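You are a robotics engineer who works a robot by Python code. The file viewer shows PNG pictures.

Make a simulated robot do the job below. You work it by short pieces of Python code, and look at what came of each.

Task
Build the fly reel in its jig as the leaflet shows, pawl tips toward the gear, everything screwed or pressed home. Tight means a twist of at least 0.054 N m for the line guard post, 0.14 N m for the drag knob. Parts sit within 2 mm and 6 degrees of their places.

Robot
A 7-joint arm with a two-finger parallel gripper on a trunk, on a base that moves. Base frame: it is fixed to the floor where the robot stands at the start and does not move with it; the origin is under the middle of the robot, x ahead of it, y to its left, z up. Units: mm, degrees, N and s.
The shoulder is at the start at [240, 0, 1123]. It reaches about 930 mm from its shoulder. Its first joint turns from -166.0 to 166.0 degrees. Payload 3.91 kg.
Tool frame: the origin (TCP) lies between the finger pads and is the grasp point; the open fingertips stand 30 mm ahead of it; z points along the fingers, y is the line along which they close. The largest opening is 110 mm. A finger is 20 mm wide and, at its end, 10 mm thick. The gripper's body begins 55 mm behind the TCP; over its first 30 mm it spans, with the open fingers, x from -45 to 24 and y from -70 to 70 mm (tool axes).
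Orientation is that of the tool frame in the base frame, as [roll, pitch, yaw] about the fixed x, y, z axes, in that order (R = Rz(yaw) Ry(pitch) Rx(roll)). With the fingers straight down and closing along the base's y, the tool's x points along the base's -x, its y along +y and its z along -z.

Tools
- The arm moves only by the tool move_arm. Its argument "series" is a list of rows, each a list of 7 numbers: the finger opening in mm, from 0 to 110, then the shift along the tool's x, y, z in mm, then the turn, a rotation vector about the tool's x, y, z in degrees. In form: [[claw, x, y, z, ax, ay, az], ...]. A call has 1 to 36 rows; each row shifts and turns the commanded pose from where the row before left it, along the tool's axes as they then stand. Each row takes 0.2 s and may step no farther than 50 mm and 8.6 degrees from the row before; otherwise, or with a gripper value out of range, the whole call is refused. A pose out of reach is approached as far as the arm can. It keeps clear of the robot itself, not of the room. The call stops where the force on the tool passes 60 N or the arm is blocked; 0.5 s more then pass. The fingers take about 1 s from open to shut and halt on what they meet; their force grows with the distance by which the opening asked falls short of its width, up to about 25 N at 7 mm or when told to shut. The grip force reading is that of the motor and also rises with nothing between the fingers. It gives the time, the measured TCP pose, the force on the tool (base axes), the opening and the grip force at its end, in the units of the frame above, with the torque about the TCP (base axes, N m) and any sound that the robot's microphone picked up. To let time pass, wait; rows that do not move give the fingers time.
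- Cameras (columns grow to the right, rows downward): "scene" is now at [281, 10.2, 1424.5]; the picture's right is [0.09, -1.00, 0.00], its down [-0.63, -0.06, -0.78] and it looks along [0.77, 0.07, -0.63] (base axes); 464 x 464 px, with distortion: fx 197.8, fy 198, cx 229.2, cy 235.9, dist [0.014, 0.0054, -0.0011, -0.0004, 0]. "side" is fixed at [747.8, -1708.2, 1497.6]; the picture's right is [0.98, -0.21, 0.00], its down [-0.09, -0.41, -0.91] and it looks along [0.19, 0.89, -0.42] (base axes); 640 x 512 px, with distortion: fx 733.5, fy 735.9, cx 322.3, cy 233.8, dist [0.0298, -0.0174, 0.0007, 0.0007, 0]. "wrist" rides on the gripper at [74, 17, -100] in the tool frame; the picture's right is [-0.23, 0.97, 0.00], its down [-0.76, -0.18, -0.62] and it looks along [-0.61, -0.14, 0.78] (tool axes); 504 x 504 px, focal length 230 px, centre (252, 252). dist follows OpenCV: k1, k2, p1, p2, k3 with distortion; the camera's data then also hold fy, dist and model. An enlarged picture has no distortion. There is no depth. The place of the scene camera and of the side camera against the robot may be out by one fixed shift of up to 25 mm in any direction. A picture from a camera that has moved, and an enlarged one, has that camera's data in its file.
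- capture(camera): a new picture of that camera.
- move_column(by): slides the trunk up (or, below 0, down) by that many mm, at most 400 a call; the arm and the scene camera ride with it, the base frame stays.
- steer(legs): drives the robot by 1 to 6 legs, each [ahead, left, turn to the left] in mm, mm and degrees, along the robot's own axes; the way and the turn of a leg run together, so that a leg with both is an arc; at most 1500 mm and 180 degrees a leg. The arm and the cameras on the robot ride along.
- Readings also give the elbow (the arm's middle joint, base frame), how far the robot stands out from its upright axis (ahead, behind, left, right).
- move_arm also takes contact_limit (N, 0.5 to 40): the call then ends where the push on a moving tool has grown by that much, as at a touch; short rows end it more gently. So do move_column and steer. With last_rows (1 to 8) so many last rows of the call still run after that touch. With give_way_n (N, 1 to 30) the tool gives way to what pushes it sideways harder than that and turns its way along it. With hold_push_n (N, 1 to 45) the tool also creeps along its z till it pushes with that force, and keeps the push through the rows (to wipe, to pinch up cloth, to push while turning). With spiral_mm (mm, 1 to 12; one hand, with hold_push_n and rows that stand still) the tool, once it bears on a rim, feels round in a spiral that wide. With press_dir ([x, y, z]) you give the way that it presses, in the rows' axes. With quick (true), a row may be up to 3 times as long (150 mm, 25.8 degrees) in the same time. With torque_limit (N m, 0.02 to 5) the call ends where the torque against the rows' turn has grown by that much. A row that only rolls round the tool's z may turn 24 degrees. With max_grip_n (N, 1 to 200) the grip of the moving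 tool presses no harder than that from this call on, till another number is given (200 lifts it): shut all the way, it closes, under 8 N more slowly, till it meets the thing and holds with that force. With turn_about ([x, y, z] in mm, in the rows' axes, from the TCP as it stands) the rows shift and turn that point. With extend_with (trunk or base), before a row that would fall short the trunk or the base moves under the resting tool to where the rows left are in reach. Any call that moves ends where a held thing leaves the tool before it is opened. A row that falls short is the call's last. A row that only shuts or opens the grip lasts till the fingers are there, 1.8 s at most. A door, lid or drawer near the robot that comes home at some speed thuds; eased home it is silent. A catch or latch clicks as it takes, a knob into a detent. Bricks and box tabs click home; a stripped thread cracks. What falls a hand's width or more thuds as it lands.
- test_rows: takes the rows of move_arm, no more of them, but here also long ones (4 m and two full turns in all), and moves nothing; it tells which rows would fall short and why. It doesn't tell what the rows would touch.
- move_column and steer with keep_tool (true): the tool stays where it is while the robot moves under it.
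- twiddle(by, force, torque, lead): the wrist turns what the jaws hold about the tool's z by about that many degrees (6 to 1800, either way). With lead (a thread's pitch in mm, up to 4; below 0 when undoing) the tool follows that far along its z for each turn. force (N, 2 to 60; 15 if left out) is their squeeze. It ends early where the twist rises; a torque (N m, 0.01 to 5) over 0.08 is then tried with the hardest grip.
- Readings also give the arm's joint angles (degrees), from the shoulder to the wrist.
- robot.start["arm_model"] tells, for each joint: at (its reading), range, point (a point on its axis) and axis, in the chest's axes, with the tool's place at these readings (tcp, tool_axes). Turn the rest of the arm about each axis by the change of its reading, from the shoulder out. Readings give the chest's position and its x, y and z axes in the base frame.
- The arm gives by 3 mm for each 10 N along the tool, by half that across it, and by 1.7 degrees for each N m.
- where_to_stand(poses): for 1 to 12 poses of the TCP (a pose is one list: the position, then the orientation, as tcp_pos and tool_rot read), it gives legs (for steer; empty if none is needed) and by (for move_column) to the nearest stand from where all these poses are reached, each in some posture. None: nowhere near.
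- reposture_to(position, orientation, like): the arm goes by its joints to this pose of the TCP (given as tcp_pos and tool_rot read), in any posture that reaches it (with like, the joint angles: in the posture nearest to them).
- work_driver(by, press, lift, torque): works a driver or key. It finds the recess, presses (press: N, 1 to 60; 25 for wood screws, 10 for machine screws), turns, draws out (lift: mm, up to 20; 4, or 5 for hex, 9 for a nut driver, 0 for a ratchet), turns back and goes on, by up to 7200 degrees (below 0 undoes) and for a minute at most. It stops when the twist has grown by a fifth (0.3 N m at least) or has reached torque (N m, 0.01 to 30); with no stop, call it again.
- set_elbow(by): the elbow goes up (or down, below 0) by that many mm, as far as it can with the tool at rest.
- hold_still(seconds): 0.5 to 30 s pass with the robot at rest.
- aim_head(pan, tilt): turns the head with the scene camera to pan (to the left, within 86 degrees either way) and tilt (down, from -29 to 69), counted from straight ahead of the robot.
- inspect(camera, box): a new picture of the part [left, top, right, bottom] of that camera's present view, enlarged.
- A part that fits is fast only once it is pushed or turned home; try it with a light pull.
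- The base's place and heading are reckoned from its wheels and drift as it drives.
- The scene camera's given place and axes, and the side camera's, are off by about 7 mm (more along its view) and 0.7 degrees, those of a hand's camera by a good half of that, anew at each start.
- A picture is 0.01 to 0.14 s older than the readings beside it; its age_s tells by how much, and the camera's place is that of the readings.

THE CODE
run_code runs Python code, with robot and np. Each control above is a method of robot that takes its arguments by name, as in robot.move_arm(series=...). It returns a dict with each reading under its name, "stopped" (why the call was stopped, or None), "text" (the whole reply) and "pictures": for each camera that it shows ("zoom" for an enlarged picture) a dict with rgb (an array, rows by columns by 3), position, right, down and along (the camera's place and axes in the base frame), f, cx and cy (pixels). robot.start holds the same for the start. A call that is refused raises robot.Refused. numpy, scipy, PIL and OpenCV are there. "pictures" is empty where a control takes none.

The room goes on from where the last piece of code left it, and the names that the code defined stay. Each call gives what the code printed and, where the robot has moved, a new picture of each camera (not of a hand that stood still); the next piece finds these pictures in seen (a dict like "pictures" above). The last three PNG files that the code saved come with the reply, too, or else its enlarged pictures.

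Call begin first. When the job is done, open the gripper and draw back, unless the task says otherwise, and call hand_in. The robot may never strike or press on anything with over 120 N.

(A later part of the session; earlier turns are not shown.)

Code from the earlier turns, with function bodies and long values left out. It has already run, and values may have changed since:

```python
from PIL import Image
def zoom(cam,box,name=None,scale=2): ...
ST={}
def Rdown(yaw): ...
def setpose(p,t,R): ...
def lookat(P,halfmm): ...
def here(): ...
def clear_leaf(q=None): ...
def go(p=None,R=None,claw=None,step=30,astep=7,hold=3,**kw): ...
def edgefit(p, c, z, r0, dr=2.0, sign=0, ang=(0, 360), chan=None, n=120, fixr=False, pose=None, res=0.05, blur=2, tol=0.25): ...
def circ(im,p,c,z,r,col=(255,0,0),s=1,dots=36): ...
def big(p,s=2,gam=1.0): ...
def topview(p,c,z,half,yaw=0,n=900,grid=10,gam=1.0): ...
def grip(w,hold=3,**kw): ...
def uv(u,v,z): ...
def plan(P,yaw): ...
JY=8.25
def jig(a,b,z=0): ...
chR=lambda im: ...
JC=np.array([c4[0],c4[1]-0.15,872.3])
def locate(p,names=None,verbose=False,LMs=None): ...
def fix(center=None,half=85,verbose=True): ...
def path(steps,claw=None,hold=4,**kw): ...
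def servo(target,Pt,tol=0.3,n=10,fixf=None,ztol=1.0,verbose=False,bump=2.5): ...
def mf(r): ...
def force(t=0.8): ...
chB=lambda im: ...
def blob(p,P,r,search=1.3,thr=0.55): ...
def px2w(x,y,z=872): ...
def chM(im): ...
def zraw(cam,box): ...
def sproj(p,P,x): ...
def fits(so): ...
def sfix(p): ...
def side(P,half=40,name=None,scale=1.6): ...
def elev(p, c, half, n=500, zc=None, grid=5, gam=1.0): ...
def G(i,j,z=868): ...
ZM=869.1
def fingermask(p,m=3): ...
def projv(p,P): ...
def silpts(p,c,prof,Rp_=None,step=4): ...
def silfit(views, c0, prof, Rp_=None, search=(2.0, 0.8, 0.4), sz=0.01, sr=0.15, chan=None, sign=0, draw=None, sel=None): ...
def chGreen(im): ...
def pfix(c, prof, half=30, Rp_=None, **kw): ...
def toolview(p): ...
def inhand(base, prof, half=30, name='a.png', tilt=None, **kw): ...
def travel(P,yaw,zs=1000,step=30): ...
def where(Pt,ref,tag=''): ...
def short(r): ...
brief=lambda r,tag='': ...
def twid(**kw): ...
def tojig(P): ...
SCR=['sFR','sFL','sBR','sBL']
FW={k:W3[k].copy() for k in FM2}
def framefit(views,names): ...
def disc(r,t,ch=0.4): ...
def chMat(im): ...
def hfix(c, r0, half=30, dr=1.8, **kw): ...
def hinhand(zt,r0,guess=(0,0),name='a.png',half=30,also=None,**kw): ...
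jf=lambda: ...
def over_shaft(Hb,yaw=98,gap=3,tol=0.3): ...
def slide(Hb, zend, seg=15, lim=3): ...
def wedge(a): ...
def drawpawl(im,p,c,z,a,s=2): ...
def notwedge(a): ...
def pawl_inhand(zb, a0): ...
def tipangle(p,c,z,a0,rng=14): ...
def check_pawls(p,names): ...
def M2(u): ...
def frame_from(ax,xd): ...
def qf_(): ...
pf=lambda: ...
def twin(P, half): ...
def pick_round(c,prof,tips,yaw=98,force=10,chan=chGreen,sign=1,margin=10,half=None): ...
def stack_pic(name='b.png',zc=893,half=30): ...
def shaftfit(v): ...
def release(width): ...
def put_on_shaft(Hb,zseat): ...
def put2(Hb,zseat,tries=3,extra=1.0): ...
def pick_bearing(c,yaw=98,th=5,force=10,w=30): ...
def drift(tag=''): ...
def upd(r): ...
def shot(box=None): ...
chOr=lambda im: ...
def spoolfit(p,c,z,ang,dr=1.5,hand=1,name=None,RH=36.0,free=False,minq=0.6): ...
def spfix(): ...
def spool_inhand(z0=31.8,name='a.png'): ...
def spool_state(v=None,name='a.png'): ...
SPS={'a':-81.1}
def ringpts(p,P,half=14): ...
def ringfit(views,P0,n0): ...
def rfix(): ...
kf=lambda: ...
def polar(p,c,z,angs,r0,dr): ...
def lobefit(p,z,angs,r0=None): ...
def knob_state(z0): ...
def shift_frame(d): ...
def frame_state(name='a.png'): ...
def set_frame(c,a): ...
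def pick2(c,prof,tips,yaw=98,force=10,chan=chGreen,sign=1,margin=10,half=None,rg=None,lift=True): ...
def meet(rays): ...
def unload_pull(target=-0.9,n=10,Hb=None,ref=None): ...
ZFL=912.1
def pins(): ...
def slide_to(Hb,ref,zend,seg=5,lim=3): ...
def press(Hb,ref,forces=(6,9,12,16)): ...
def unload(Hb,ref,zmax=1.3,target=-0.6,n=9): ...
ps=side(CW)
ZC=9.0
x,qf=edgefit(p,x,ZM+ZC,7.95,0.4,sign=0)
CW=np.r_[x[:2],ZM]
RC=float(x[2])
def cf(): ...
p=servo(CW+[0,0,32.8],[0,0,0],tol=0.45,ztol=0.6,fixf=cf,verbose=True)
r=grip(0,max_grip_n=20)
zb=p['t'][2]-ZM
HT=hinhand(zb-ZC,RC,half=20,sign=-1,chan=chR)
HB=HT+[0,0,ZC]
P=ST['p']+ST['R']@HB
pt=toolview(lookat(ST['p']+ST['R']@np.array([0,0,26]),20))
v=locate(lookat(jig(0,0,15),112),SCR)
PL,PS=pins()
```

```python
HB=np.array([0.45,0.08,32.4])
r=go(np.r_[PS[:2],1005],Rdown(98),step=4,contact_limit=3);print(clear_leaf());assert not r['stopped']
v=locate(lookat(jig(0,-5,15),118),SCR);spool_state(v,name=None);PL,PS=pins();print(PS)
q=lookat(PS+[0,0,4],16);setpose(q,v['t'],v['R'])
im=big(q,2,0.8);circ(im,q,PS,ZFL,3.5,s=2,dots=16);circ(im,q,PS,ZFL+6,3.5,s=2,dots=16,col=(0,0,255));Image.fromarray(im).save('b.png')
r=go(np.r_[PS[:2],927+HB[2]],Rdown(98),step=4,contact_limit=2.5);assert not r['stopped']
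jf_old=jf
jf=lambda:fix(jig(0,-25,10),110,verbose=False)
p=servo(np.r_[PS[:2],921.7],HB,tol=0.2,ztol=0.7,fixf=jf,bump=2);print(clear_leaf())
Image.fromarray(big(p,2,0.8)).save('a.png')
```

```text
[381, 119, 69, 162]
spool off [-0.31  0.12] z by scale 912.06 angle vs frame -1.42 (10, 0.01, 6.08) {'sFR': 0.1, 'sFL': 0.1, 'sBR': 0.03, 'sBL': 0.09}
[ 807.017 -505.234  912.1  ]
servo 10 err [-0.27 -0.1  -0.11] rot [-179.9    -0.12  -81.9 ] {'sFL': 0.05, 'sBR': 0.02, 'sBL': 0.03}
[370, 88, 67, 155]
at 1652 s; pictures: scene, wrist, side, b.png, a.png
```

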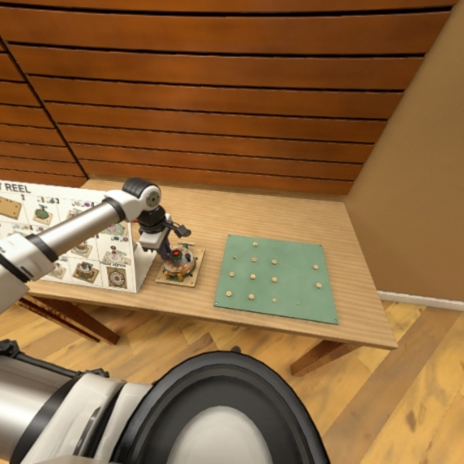

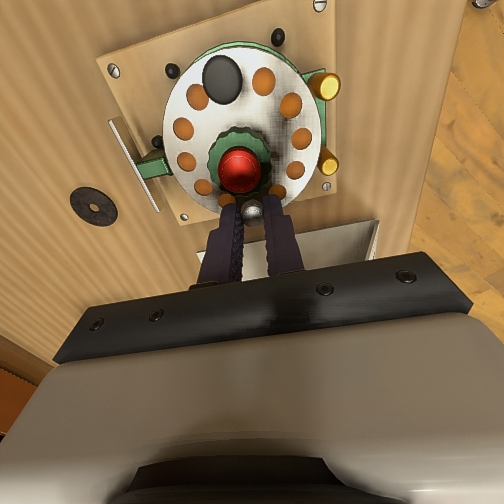

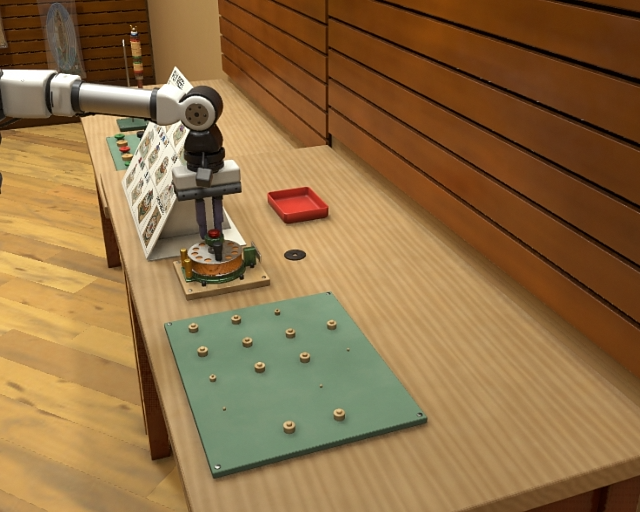

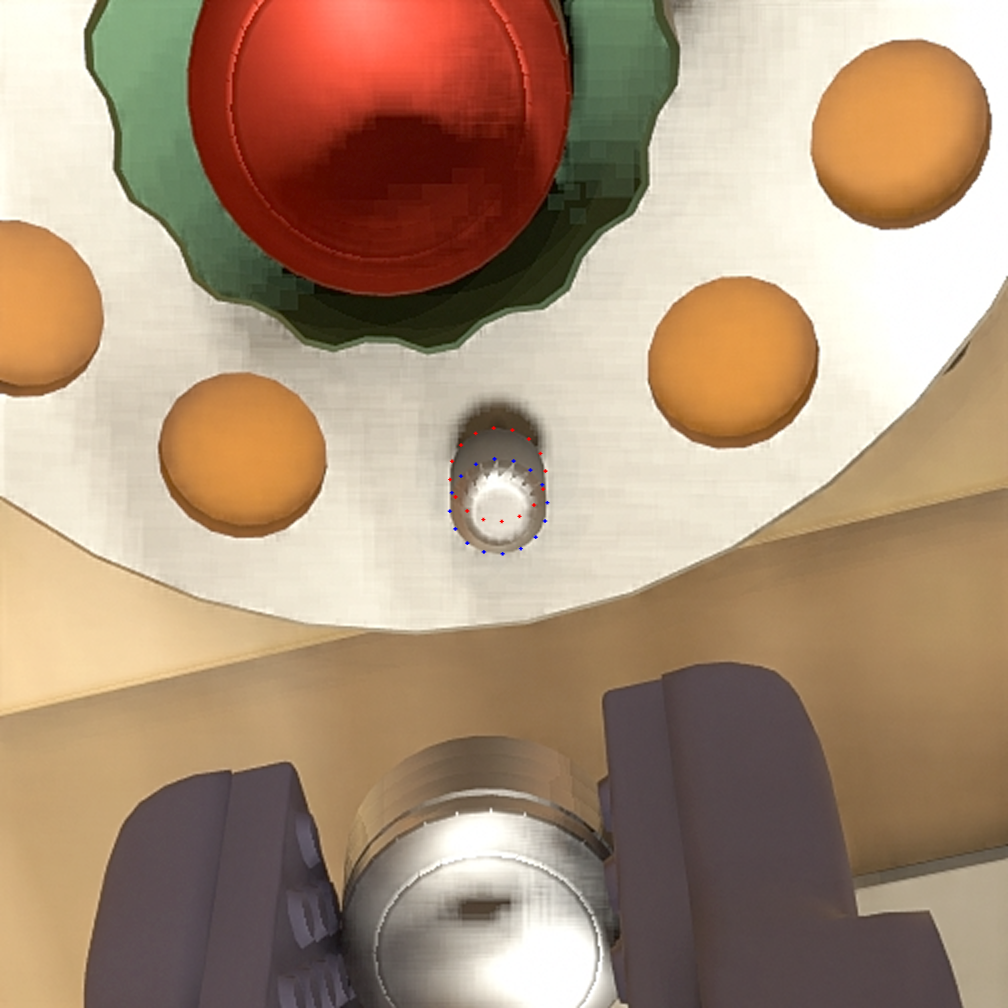

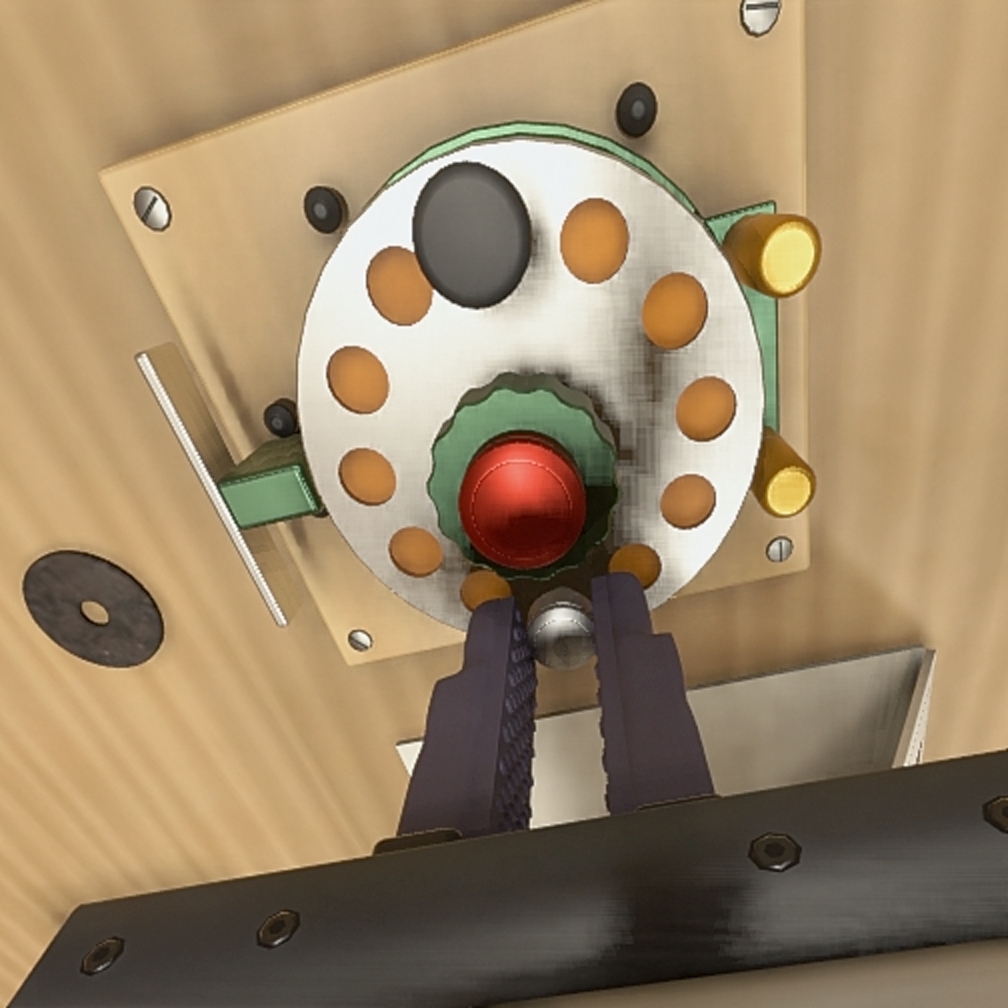

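```python
ok=slide_to(HB,PS,ZFL-0.3,seg=4)
e=where(HB,PS)
if e[2]<0.8:
    grip(0,max_grip_n=200)
    print(press(HB,PS))
Image.fromarray(big(jf(),2,0.8)).save('a.png')
```

```text
z 921.8 off [0.23 0.06] F [ 0.2  0.1 -0.2] 3
  z 917.8 off [ 0.05 -0.07] F [ 0.2 -0.   0.1] 3
  z 914.6 off [ 0.07 -0.  ] F [-0.3  0.3  0.1] 3
  z 911.6 off [ 0.08 -0.  ] F [-0.2  0.   1.6] 3
 part-ref [ 0.05 -0.04 -0.55] rot [-179.9   -0.1  -81.9] 3
6 force [-0.8, -0.7, 7.7] T [-0.02, 0.0, -0.03] heard : snap
 part-ref [-0.2  -0.1  -0.84] rot [-179.8   -0.   -81.9] 3
True
at 1660 s; pictures: scene, wrist, side, a.png
```

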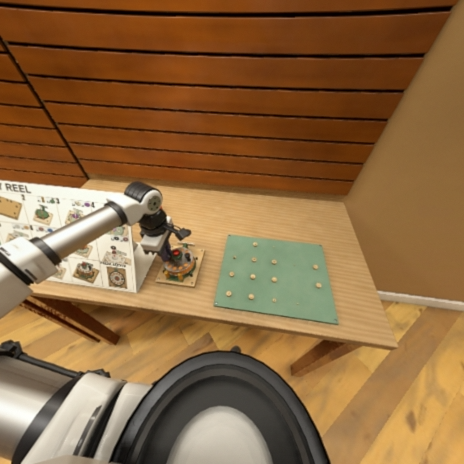

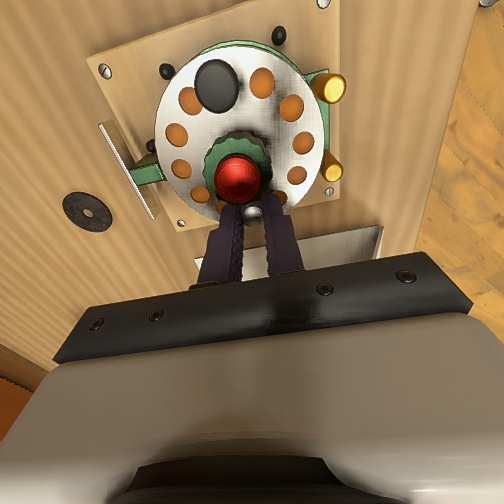

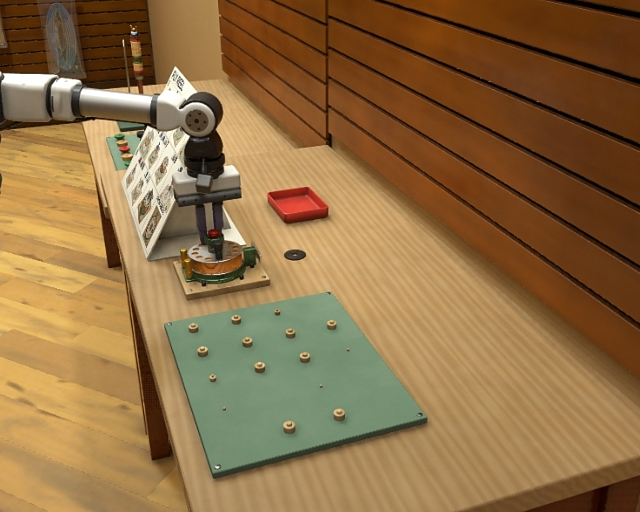

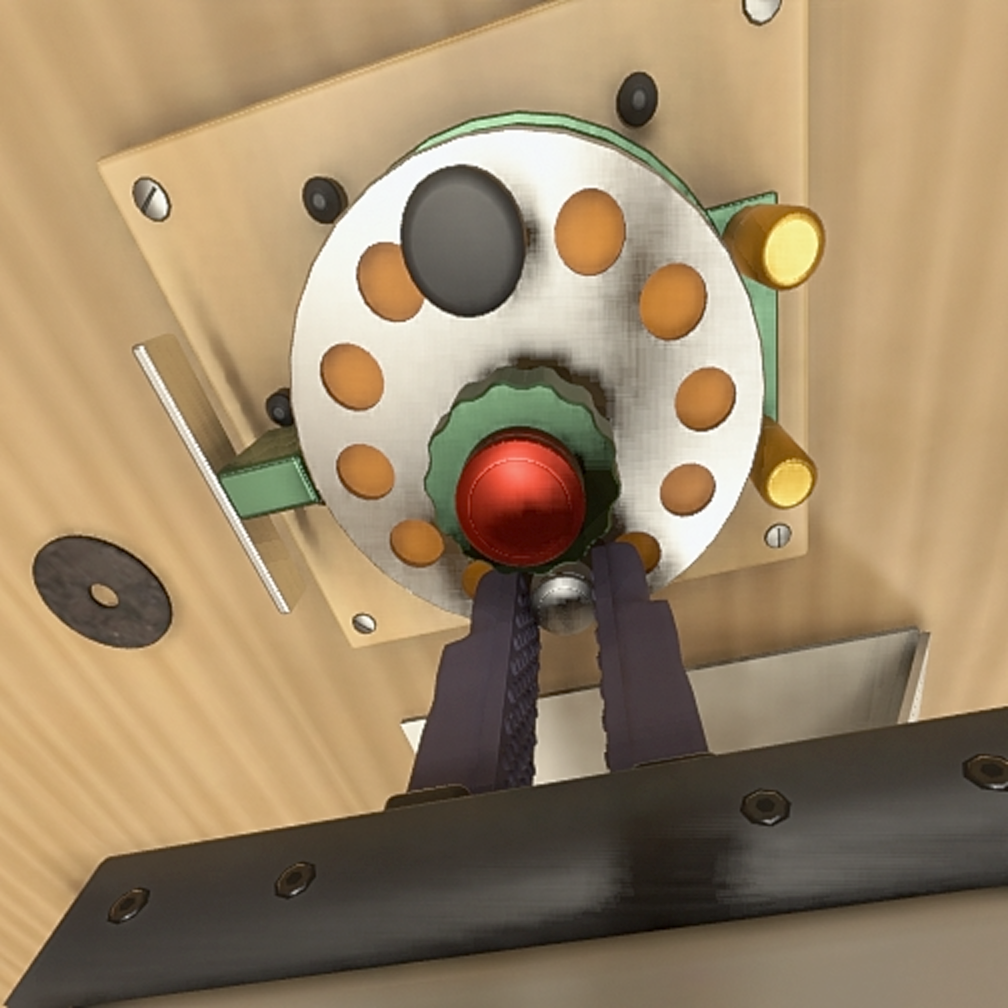

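```python
e,F=unload(HB,PS,zmax=1.3)
brief(grip(25));path([(0,0,4)]*16)
jf=jf_old
go(jig(0,5,1012-872.3),Rdown(98),step=6);grip(14)
def reel_state(name='a.png'):
    v=locate(lookat(jig(0,0,15),112),SCR);im=big(v,2,0.9);pts=[]
    for k in ('studL','studR'):
        P=np.r_[FW[k][:2],913.6]
        x,qf=edgefit(v,P,913.6,4.5,2.0,sign=-1,chan=chB,fixr=True);x,qf=edgefit(v,x,913.6,4.5,0.5,sign=-1,chan=chB);print(k,tojig(np.r_[x[:2],0])[:2].round(2),x[2].round(2),round(qf,2));circ(im,v,x,913.6,x[2],s=2,dots=16);pts.append(x[:2])
    P=np.r_[FW['shaft'][:2],941.3+7.9];x,qf=edgefit(v,P,P[2],10.4,1.5,sign=1,chan=chGreen,ang=(20,180),fixr=True,n=60);circ(im,v,x,P[2],10.4,s=2,dots=24,col=(0,0,255))
    print('cap',tojig(np.r_[x[:2],0])[:2].round(2),round(qf,2))
    mid=(pts[0]+pts[1])/2;d=x[:2]-mid;a=np.degrees(np.arctan2(d[1],d[0]));d2=pts[0]-pts[1]
    print('frame yaw vs jig',round(a-JY,2),round(np.degrees(np.arctan2(d2[1],d2[0]))-90-JY,2))
    set_frame(x[:2],a);spool_state(v,name=None);print('spool vs jig',round(SPS['a']+90-JY,2),tojig(SPS['c'])[:2].round(2),[tojig(P)[:2].round(2) for P in pins()])
    Image.fromarray(im).save(name);return v
v=reel_state()
P=np.r_[FW['shaft'][:2],910];Image.fromarray(elev(side(P,65),P,65,990,grid=5)).save('c.png')
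```

```text
up 1.5 F [0.27 0.08 2.78] e [-0.14 -0.11 -0.84] False
 up 0.6 F [0.31 0.04 2.68] e [-0.15 -0.11 -0.83] False
 up 0.6 F [-0.03  0.05  0.28] e [-0.19 -0.11 -0.75] False
 up 0.6 F [-0.17  0.01  0.04] e [-0.18 -0.11 -0.74] False
 up 0.6 F [ 0.13 -0.15 -0.69] e [-0.22 -0.13  0.02] False
t 1668.8 p [808.0, -504.9, 943.9] rot [-179.9, 0.0, -81.9] F [0.0, 0.6, 0.0] T [-0.01, 0.03, -0.01] w 25.7 g 0.1 ['mean force: [0.07, 0.11, 0.0]']
studL [-51.95  23.08] 4.56 0.9
studR [-52.69 -18.82] 4.47 0.97
cap [-0.14  1.  ] 1.0
frame yaw vs jig -1.25 -1.01
spool off [0.32 0.34] z by scale 911.97 angle vs frame 0.06 (8, 0.02, 6.07) {'sFR': 0.08, 'sFL': 0.02, 'sBR': 0.02, 'sBL': 0.05}
spool vs jig -1.19 [0.22 1.29] [array([ -0.53, -34.7 ]), array([ 0.97, 37.28])]
at 1676 s; pictures: scene, wrist, side, a.png, c.png
```

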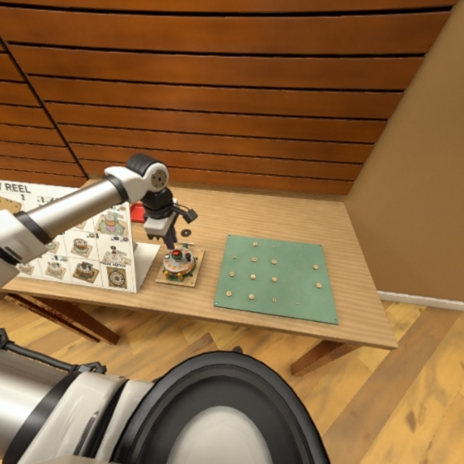

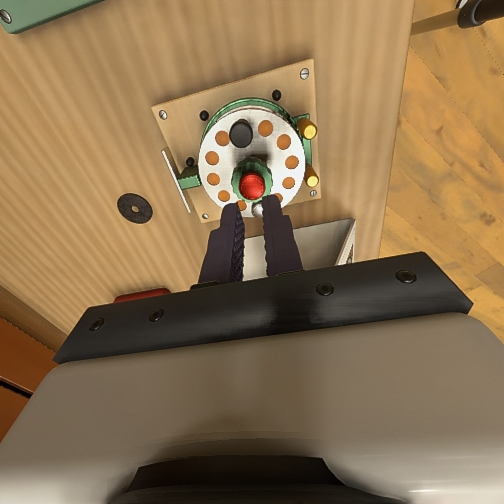

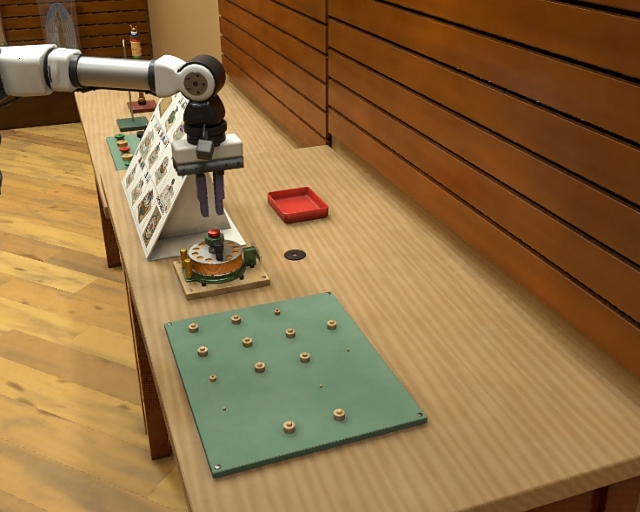

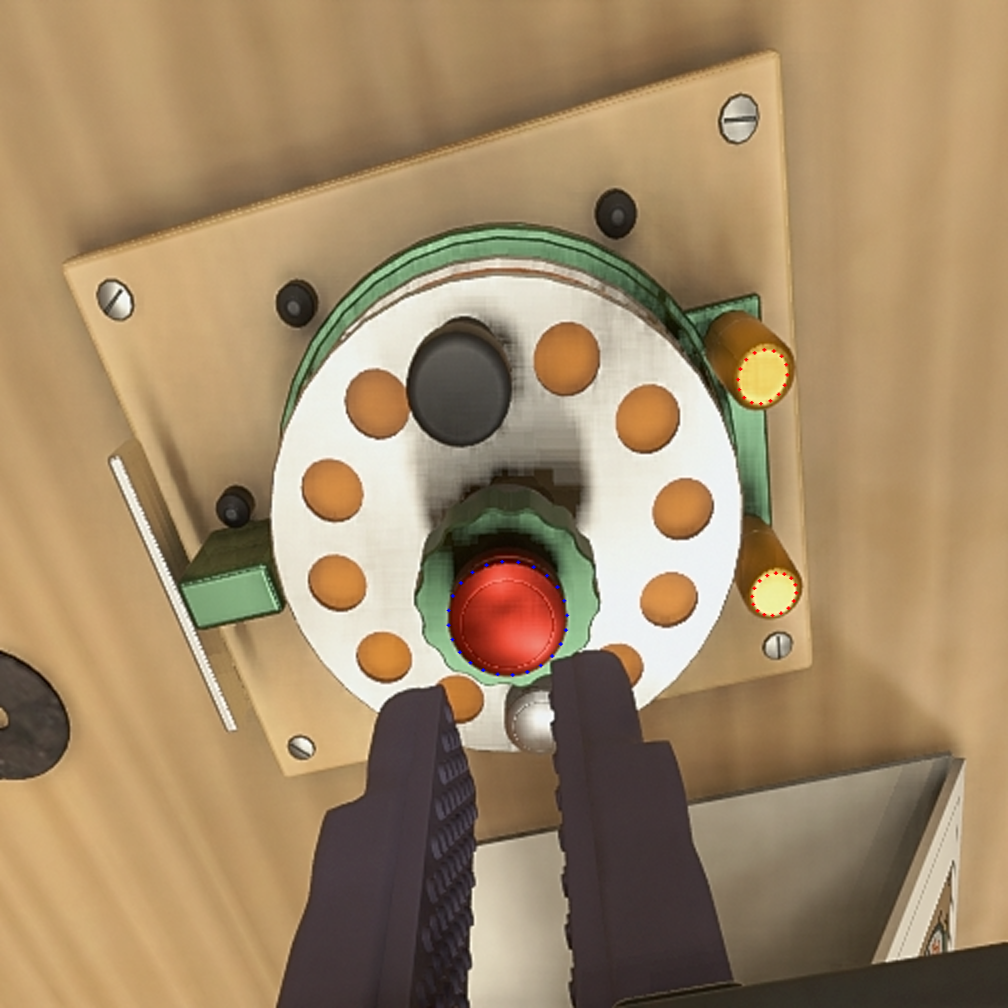

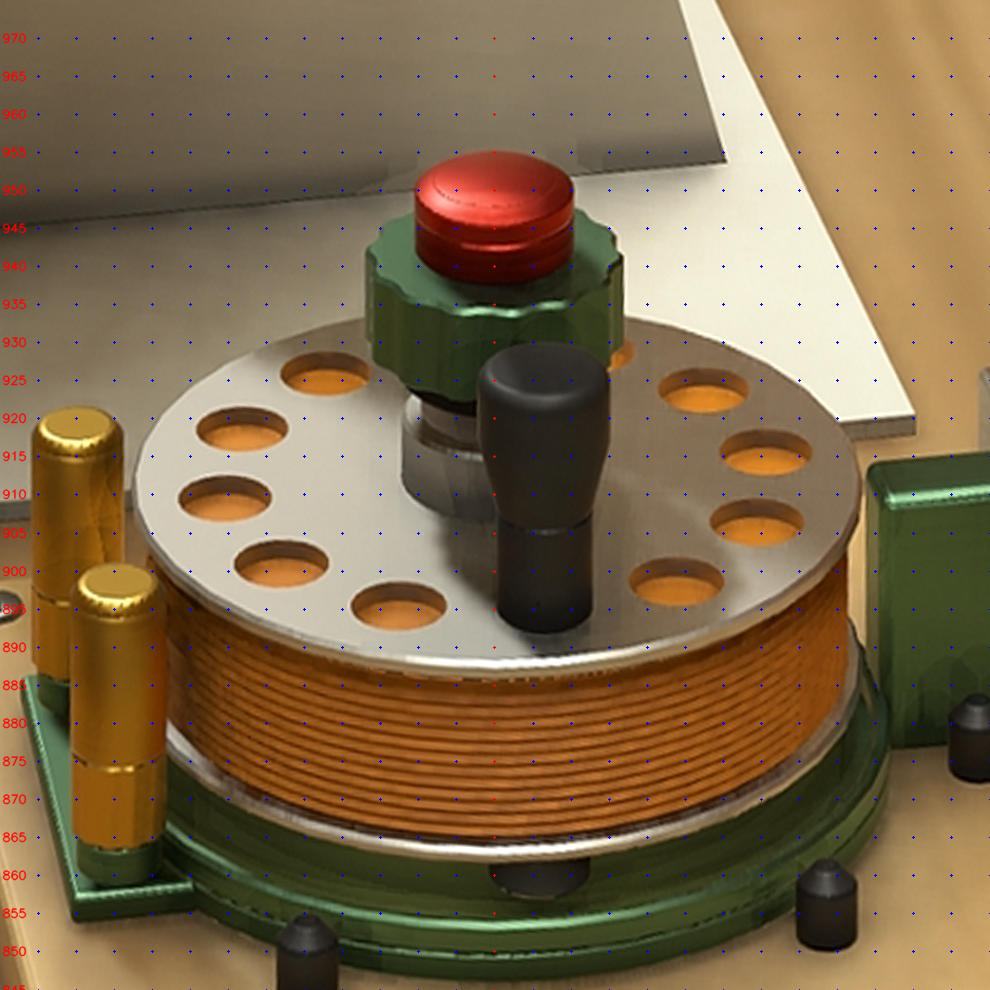

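```python
T0=jig(-56,0,935-872.3)
print(plan(T0,8.25),plan(T0+[0,0,60],8.25))
grip(66)
go(T0+[0,0,75],Rdown(8.25),step=10,astep=5);print(clear_leaf(),ST['r']['joint angles'])
r=go(T0+[0,0,16],Rdown(8.25),step=6,contact_limit=2);assert not r['stopped']
jg=lambda:fix(jig(-20,0,5),115,verbose=False)
p=servo(T0+[0,0,14],[0,0,0],tol=0.6,ztol=1.5,fixf=jg)
Image.fromarray(big(p,2,0.9)).save('a.png')
```

```text
(array([-97.,  95.,  95., 128.,  89.,  83., 150.]), np.float64(0.0), [398, 143, 108, 152]) (array([-98.,  95.,  85., 128.,  83.,  91., 150.]), np.float64(0.0), [402, 166, 118, 178])
[401, 173, 121, 183] [-97.6, 94.5, 82.2, 127.3, 81.5, 93.1, 150.2]
servo 2 err [ 0.2   0.18 -0.24] rot [ 179.87    0.13 -171.7 ] {'sFR': 0.08, 'sFL': 0.09}
at 1687 s; pictures: scene, wrist, side, a.png
```

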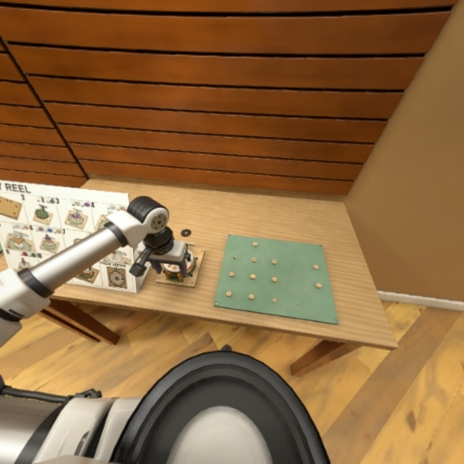

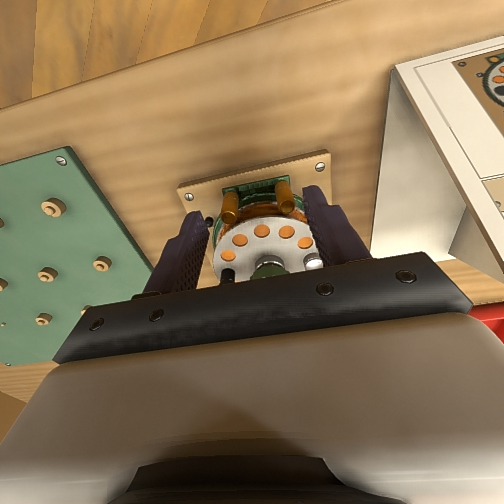

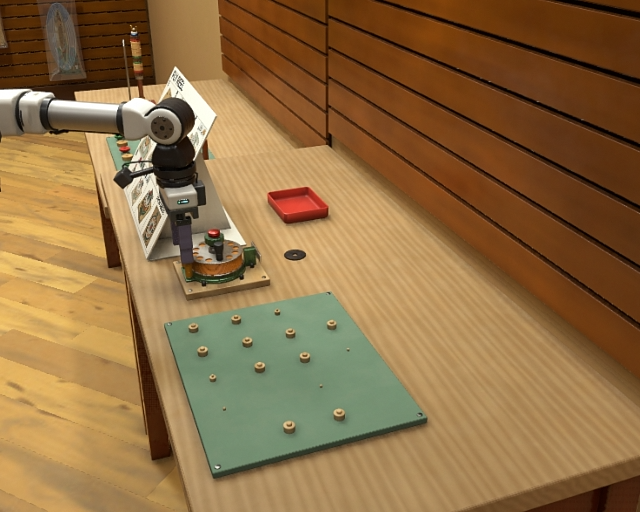

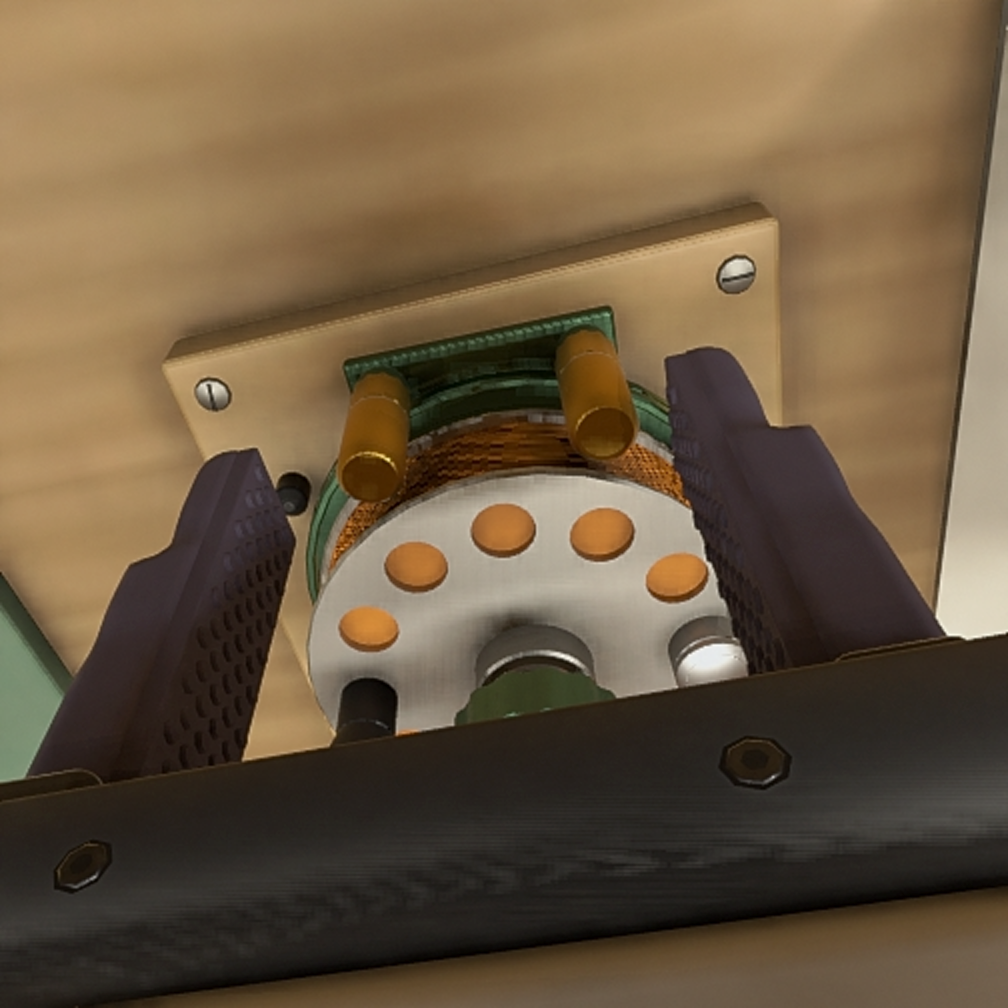

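```python
T0=jig(-56,-0.1,932-872.3)
r=go(T0,Rdown(8.25),step=2.5,contact_limit=2);assert not r['stopped']
p=servo(T0,[0,0,0],tol=0.3,ztol=1.5,fixf=jg,n=8);print(tojig(p['t']))
grip(61);r=grip(0,max_grip_n=4,hold=5);brief(r);p=jg();print(tojig(p['t']))
Image.fromarray(big(p,2,0.9)).save('b.png')
brief(grip(66))
path([(0,0,4)]*5+[(0,0,10)]*6)
go(jig(0,-3,1015-872.3),Rdown(98),step=10,astep=6);grip(14)
set_frame(JC,JY);SPS['a']=JY-90
v=reel_state()
```

```text
servo 7 err [ 0.01  0.09 -0.18] rot [ 179.92    0.09 -171.72] {'sFR': 0.06, 'sFL': 0.1}
[-56.022  -0.192  59.882]
t 1704.7 p [755.2, -548.4, 931.3] rot [179.9, -0.2, -171.7] F [-0.1, 0.3, 0.7] T [0.0, 0.0, 0.03] w 53.8 g 3.7 ['mean force: [-0.02, -0.04, -0.04]']
[-55.932   0.178  59.535]
t 1707.4 p [755.2, -548.4, 931.3] rot [179.9, -0.2, -171.7] F [-1.1, 0.6, -0.4] T [0.0, 0.0, 0.03] w 65.9 g 0.1 ['mean force: [-0.17, 0.04, 0.01]']
studL [-52.12  21.12] 4.56 0.88
studR [-52.07 -20.78] 4.48 0.99
cap [-0.02  0.18] 0.78
frame yaw vs jig 0.01 0.07
spool off [0.37 0.35] z by scale 911.94 angle vs frame -0.36 (9, 0.03, 6.07) {'sFR': 0.04, 'sFL': 0.03, 'sBR': 0.05, 'sBL': 0.07}
spool vs jig -0.35 [0.4  0.47] [array([  0.18, -35.53]), array([ 0.62, 36.47])]
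at 1719 s; pictures: scene, wrist, side, b.png, a.png
```

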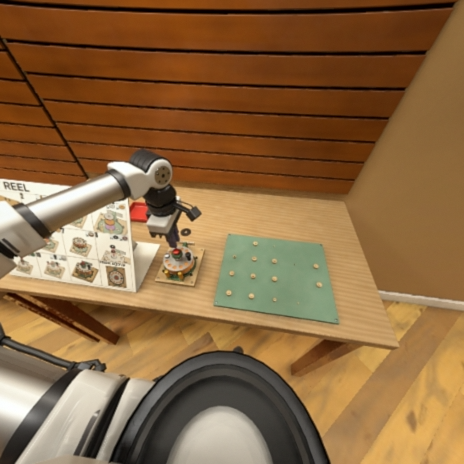

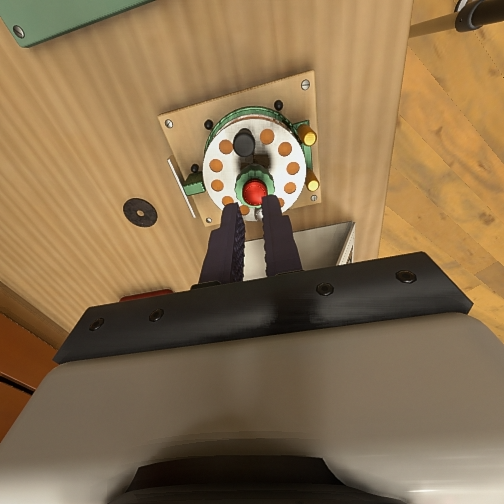

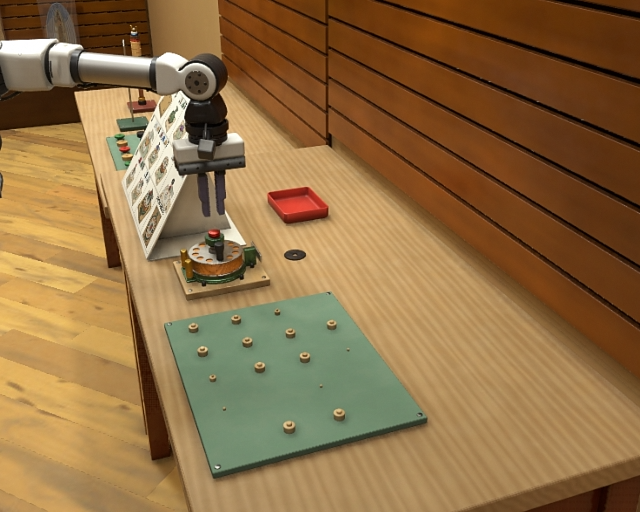

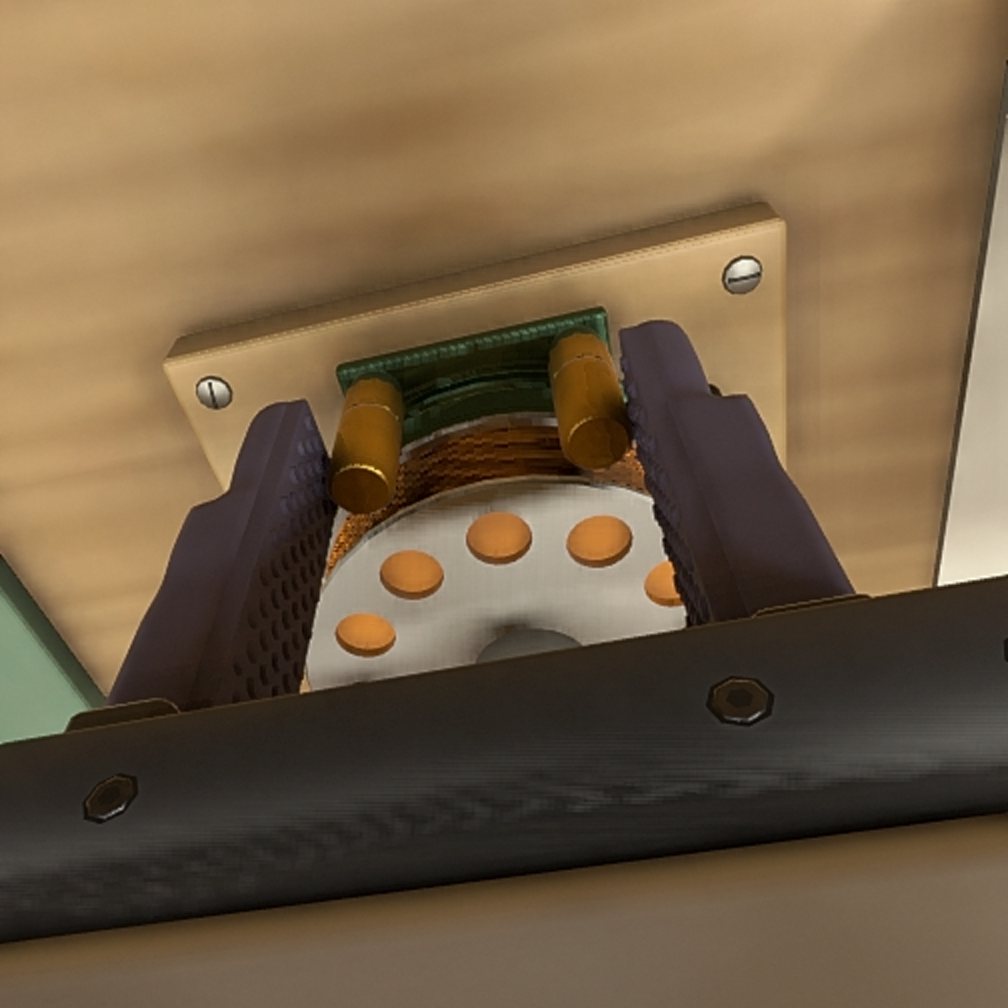

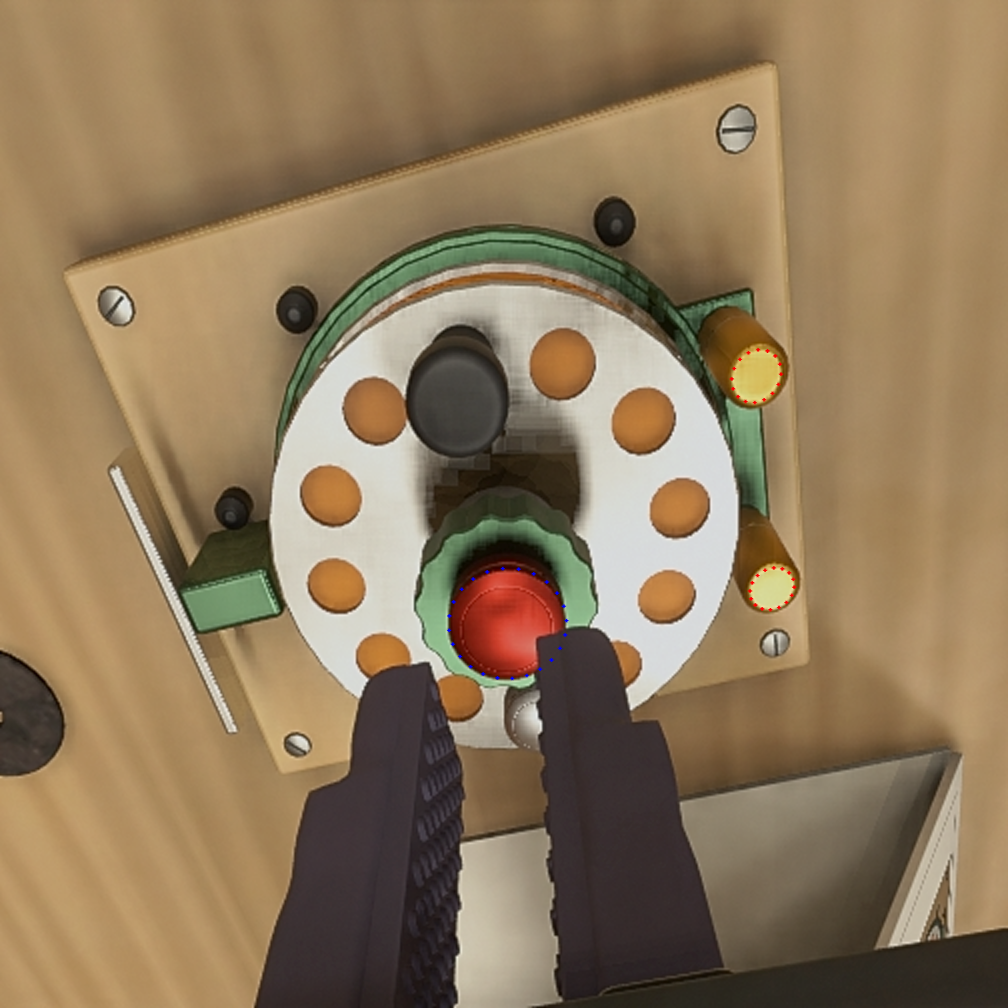

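```python
grip(80,max_grip_n=200)
go(jig(0,-3,1060-872.3),Rdown(98),step=12)
upd(robot.hold_still(seconds=5));here()
v=locate(lookat(jig(0,0,15),112),SCR);spool_state(v,name=None)
Image.fromarray(big(v,2,0.9)).save('a.png')
go(uv(760,-940,1100),Rdown(98),step=25);brief(ST['r'])
P=np.r_[FW['shaft'][:2],908];Image.fromarray(elev(side(P,85),P,85,1000,grid=0)).save('c.png')
zoom('scene',[92,225,212,305],'b.png',2.4)
```

```text
spool off [0.4  0.34] z by scale 911.9 angle vs frame -0.37 (10, 0.02, 6.07) {'sFR': 0.03, 'sFL': 0.04, 'sBR': 0.05, 'sBL': 0.04}
t 1730.4 p [888.2, -819.4, 1100.2] rot [179.7, -0.2, -81.9] F [1.1, -0.1, 0.5] T [0.0, 0.0, -0.03] w 79.3 g 0.0 ['mean force: [0.13, -0.3, 0.05]']
at 1730 s; pictures: scene, wrist, side, a.png, c.png, b.png
```

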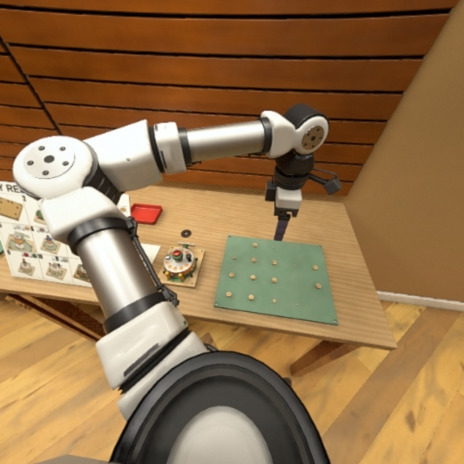

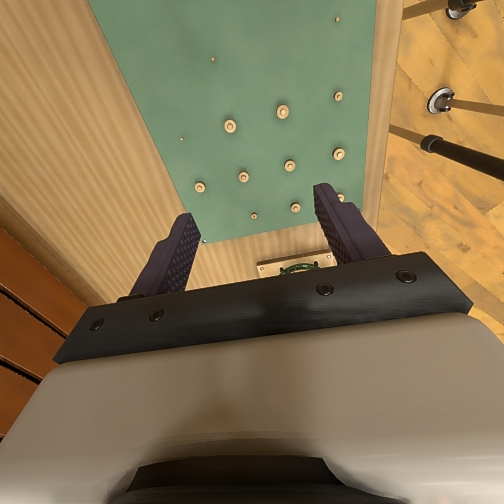

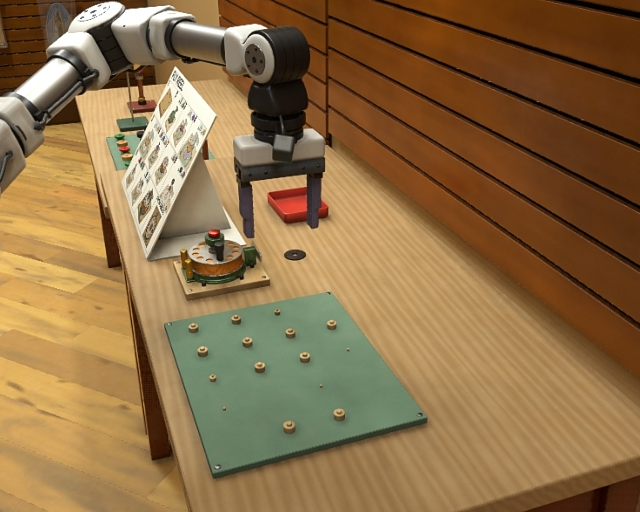

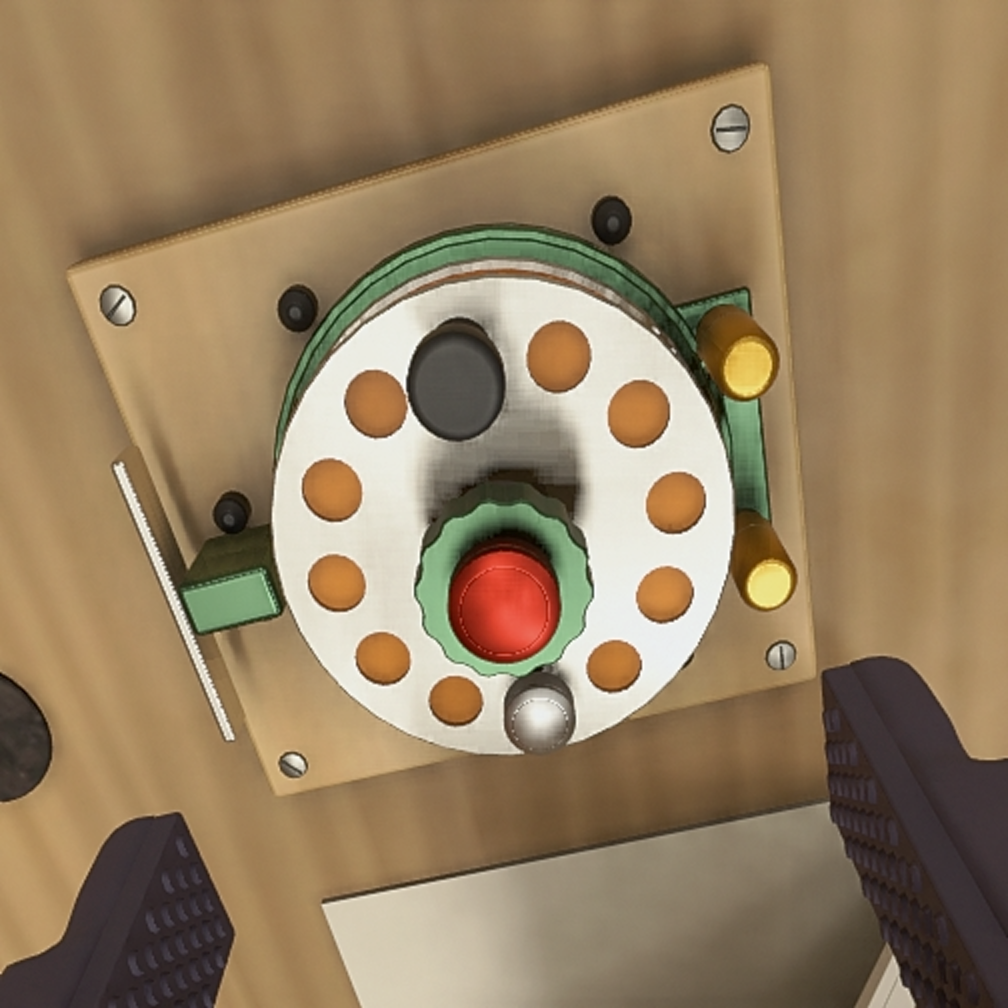

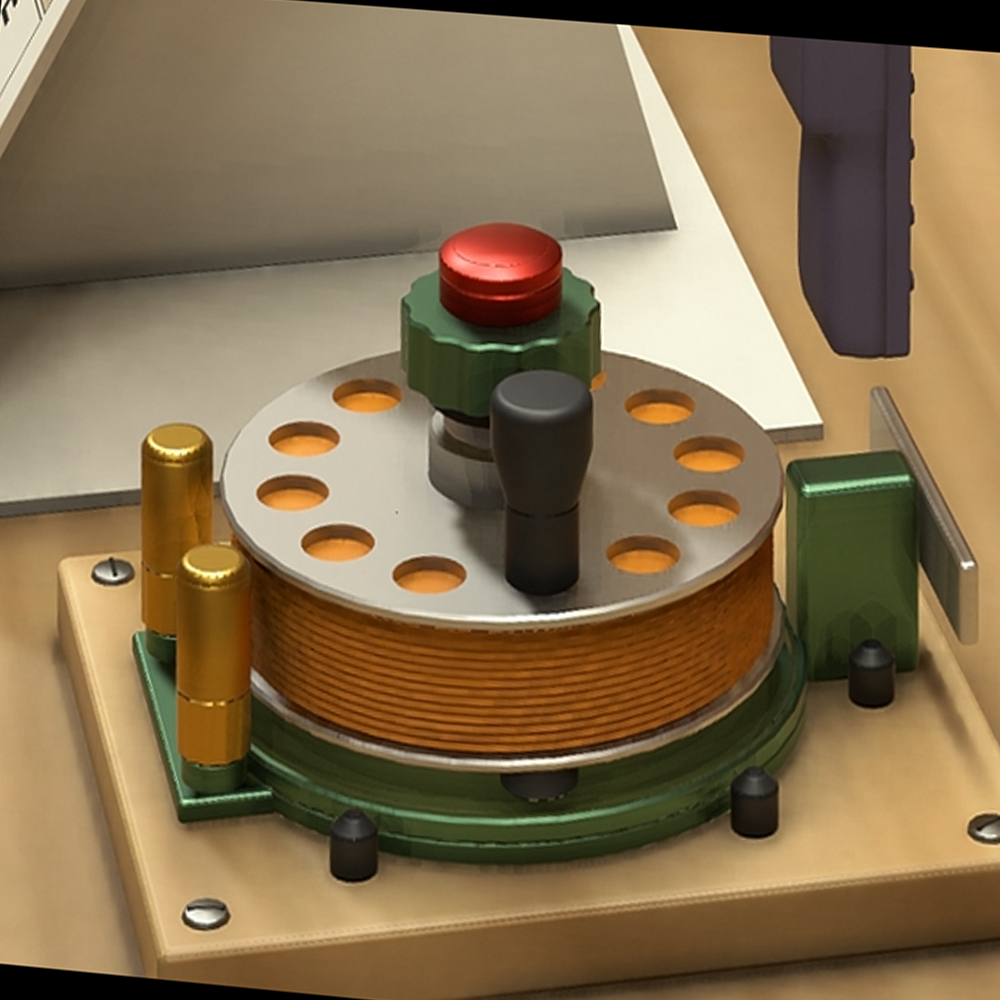

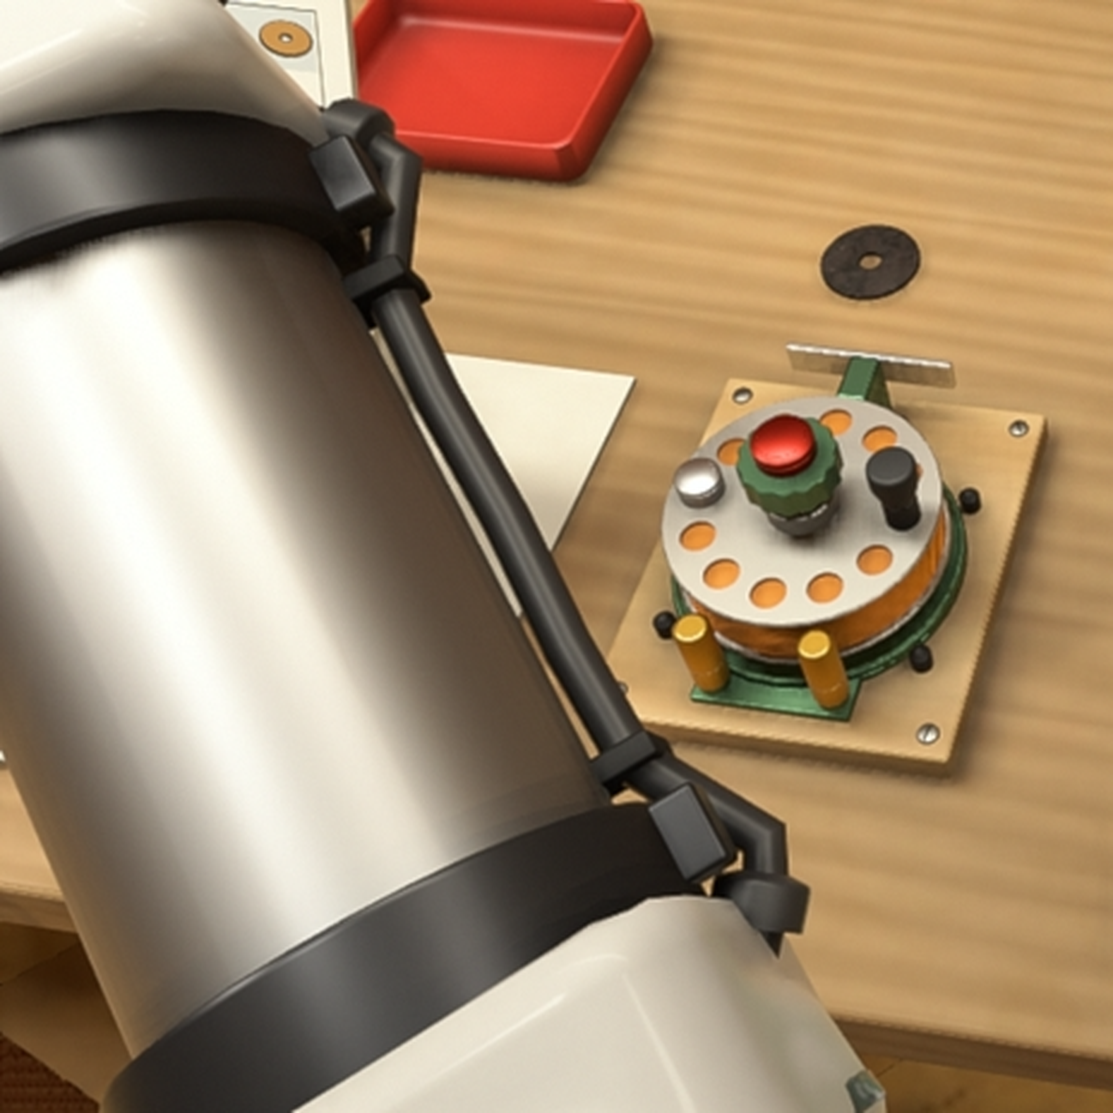

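Request:
hand_in()

```text
Handed in.
```

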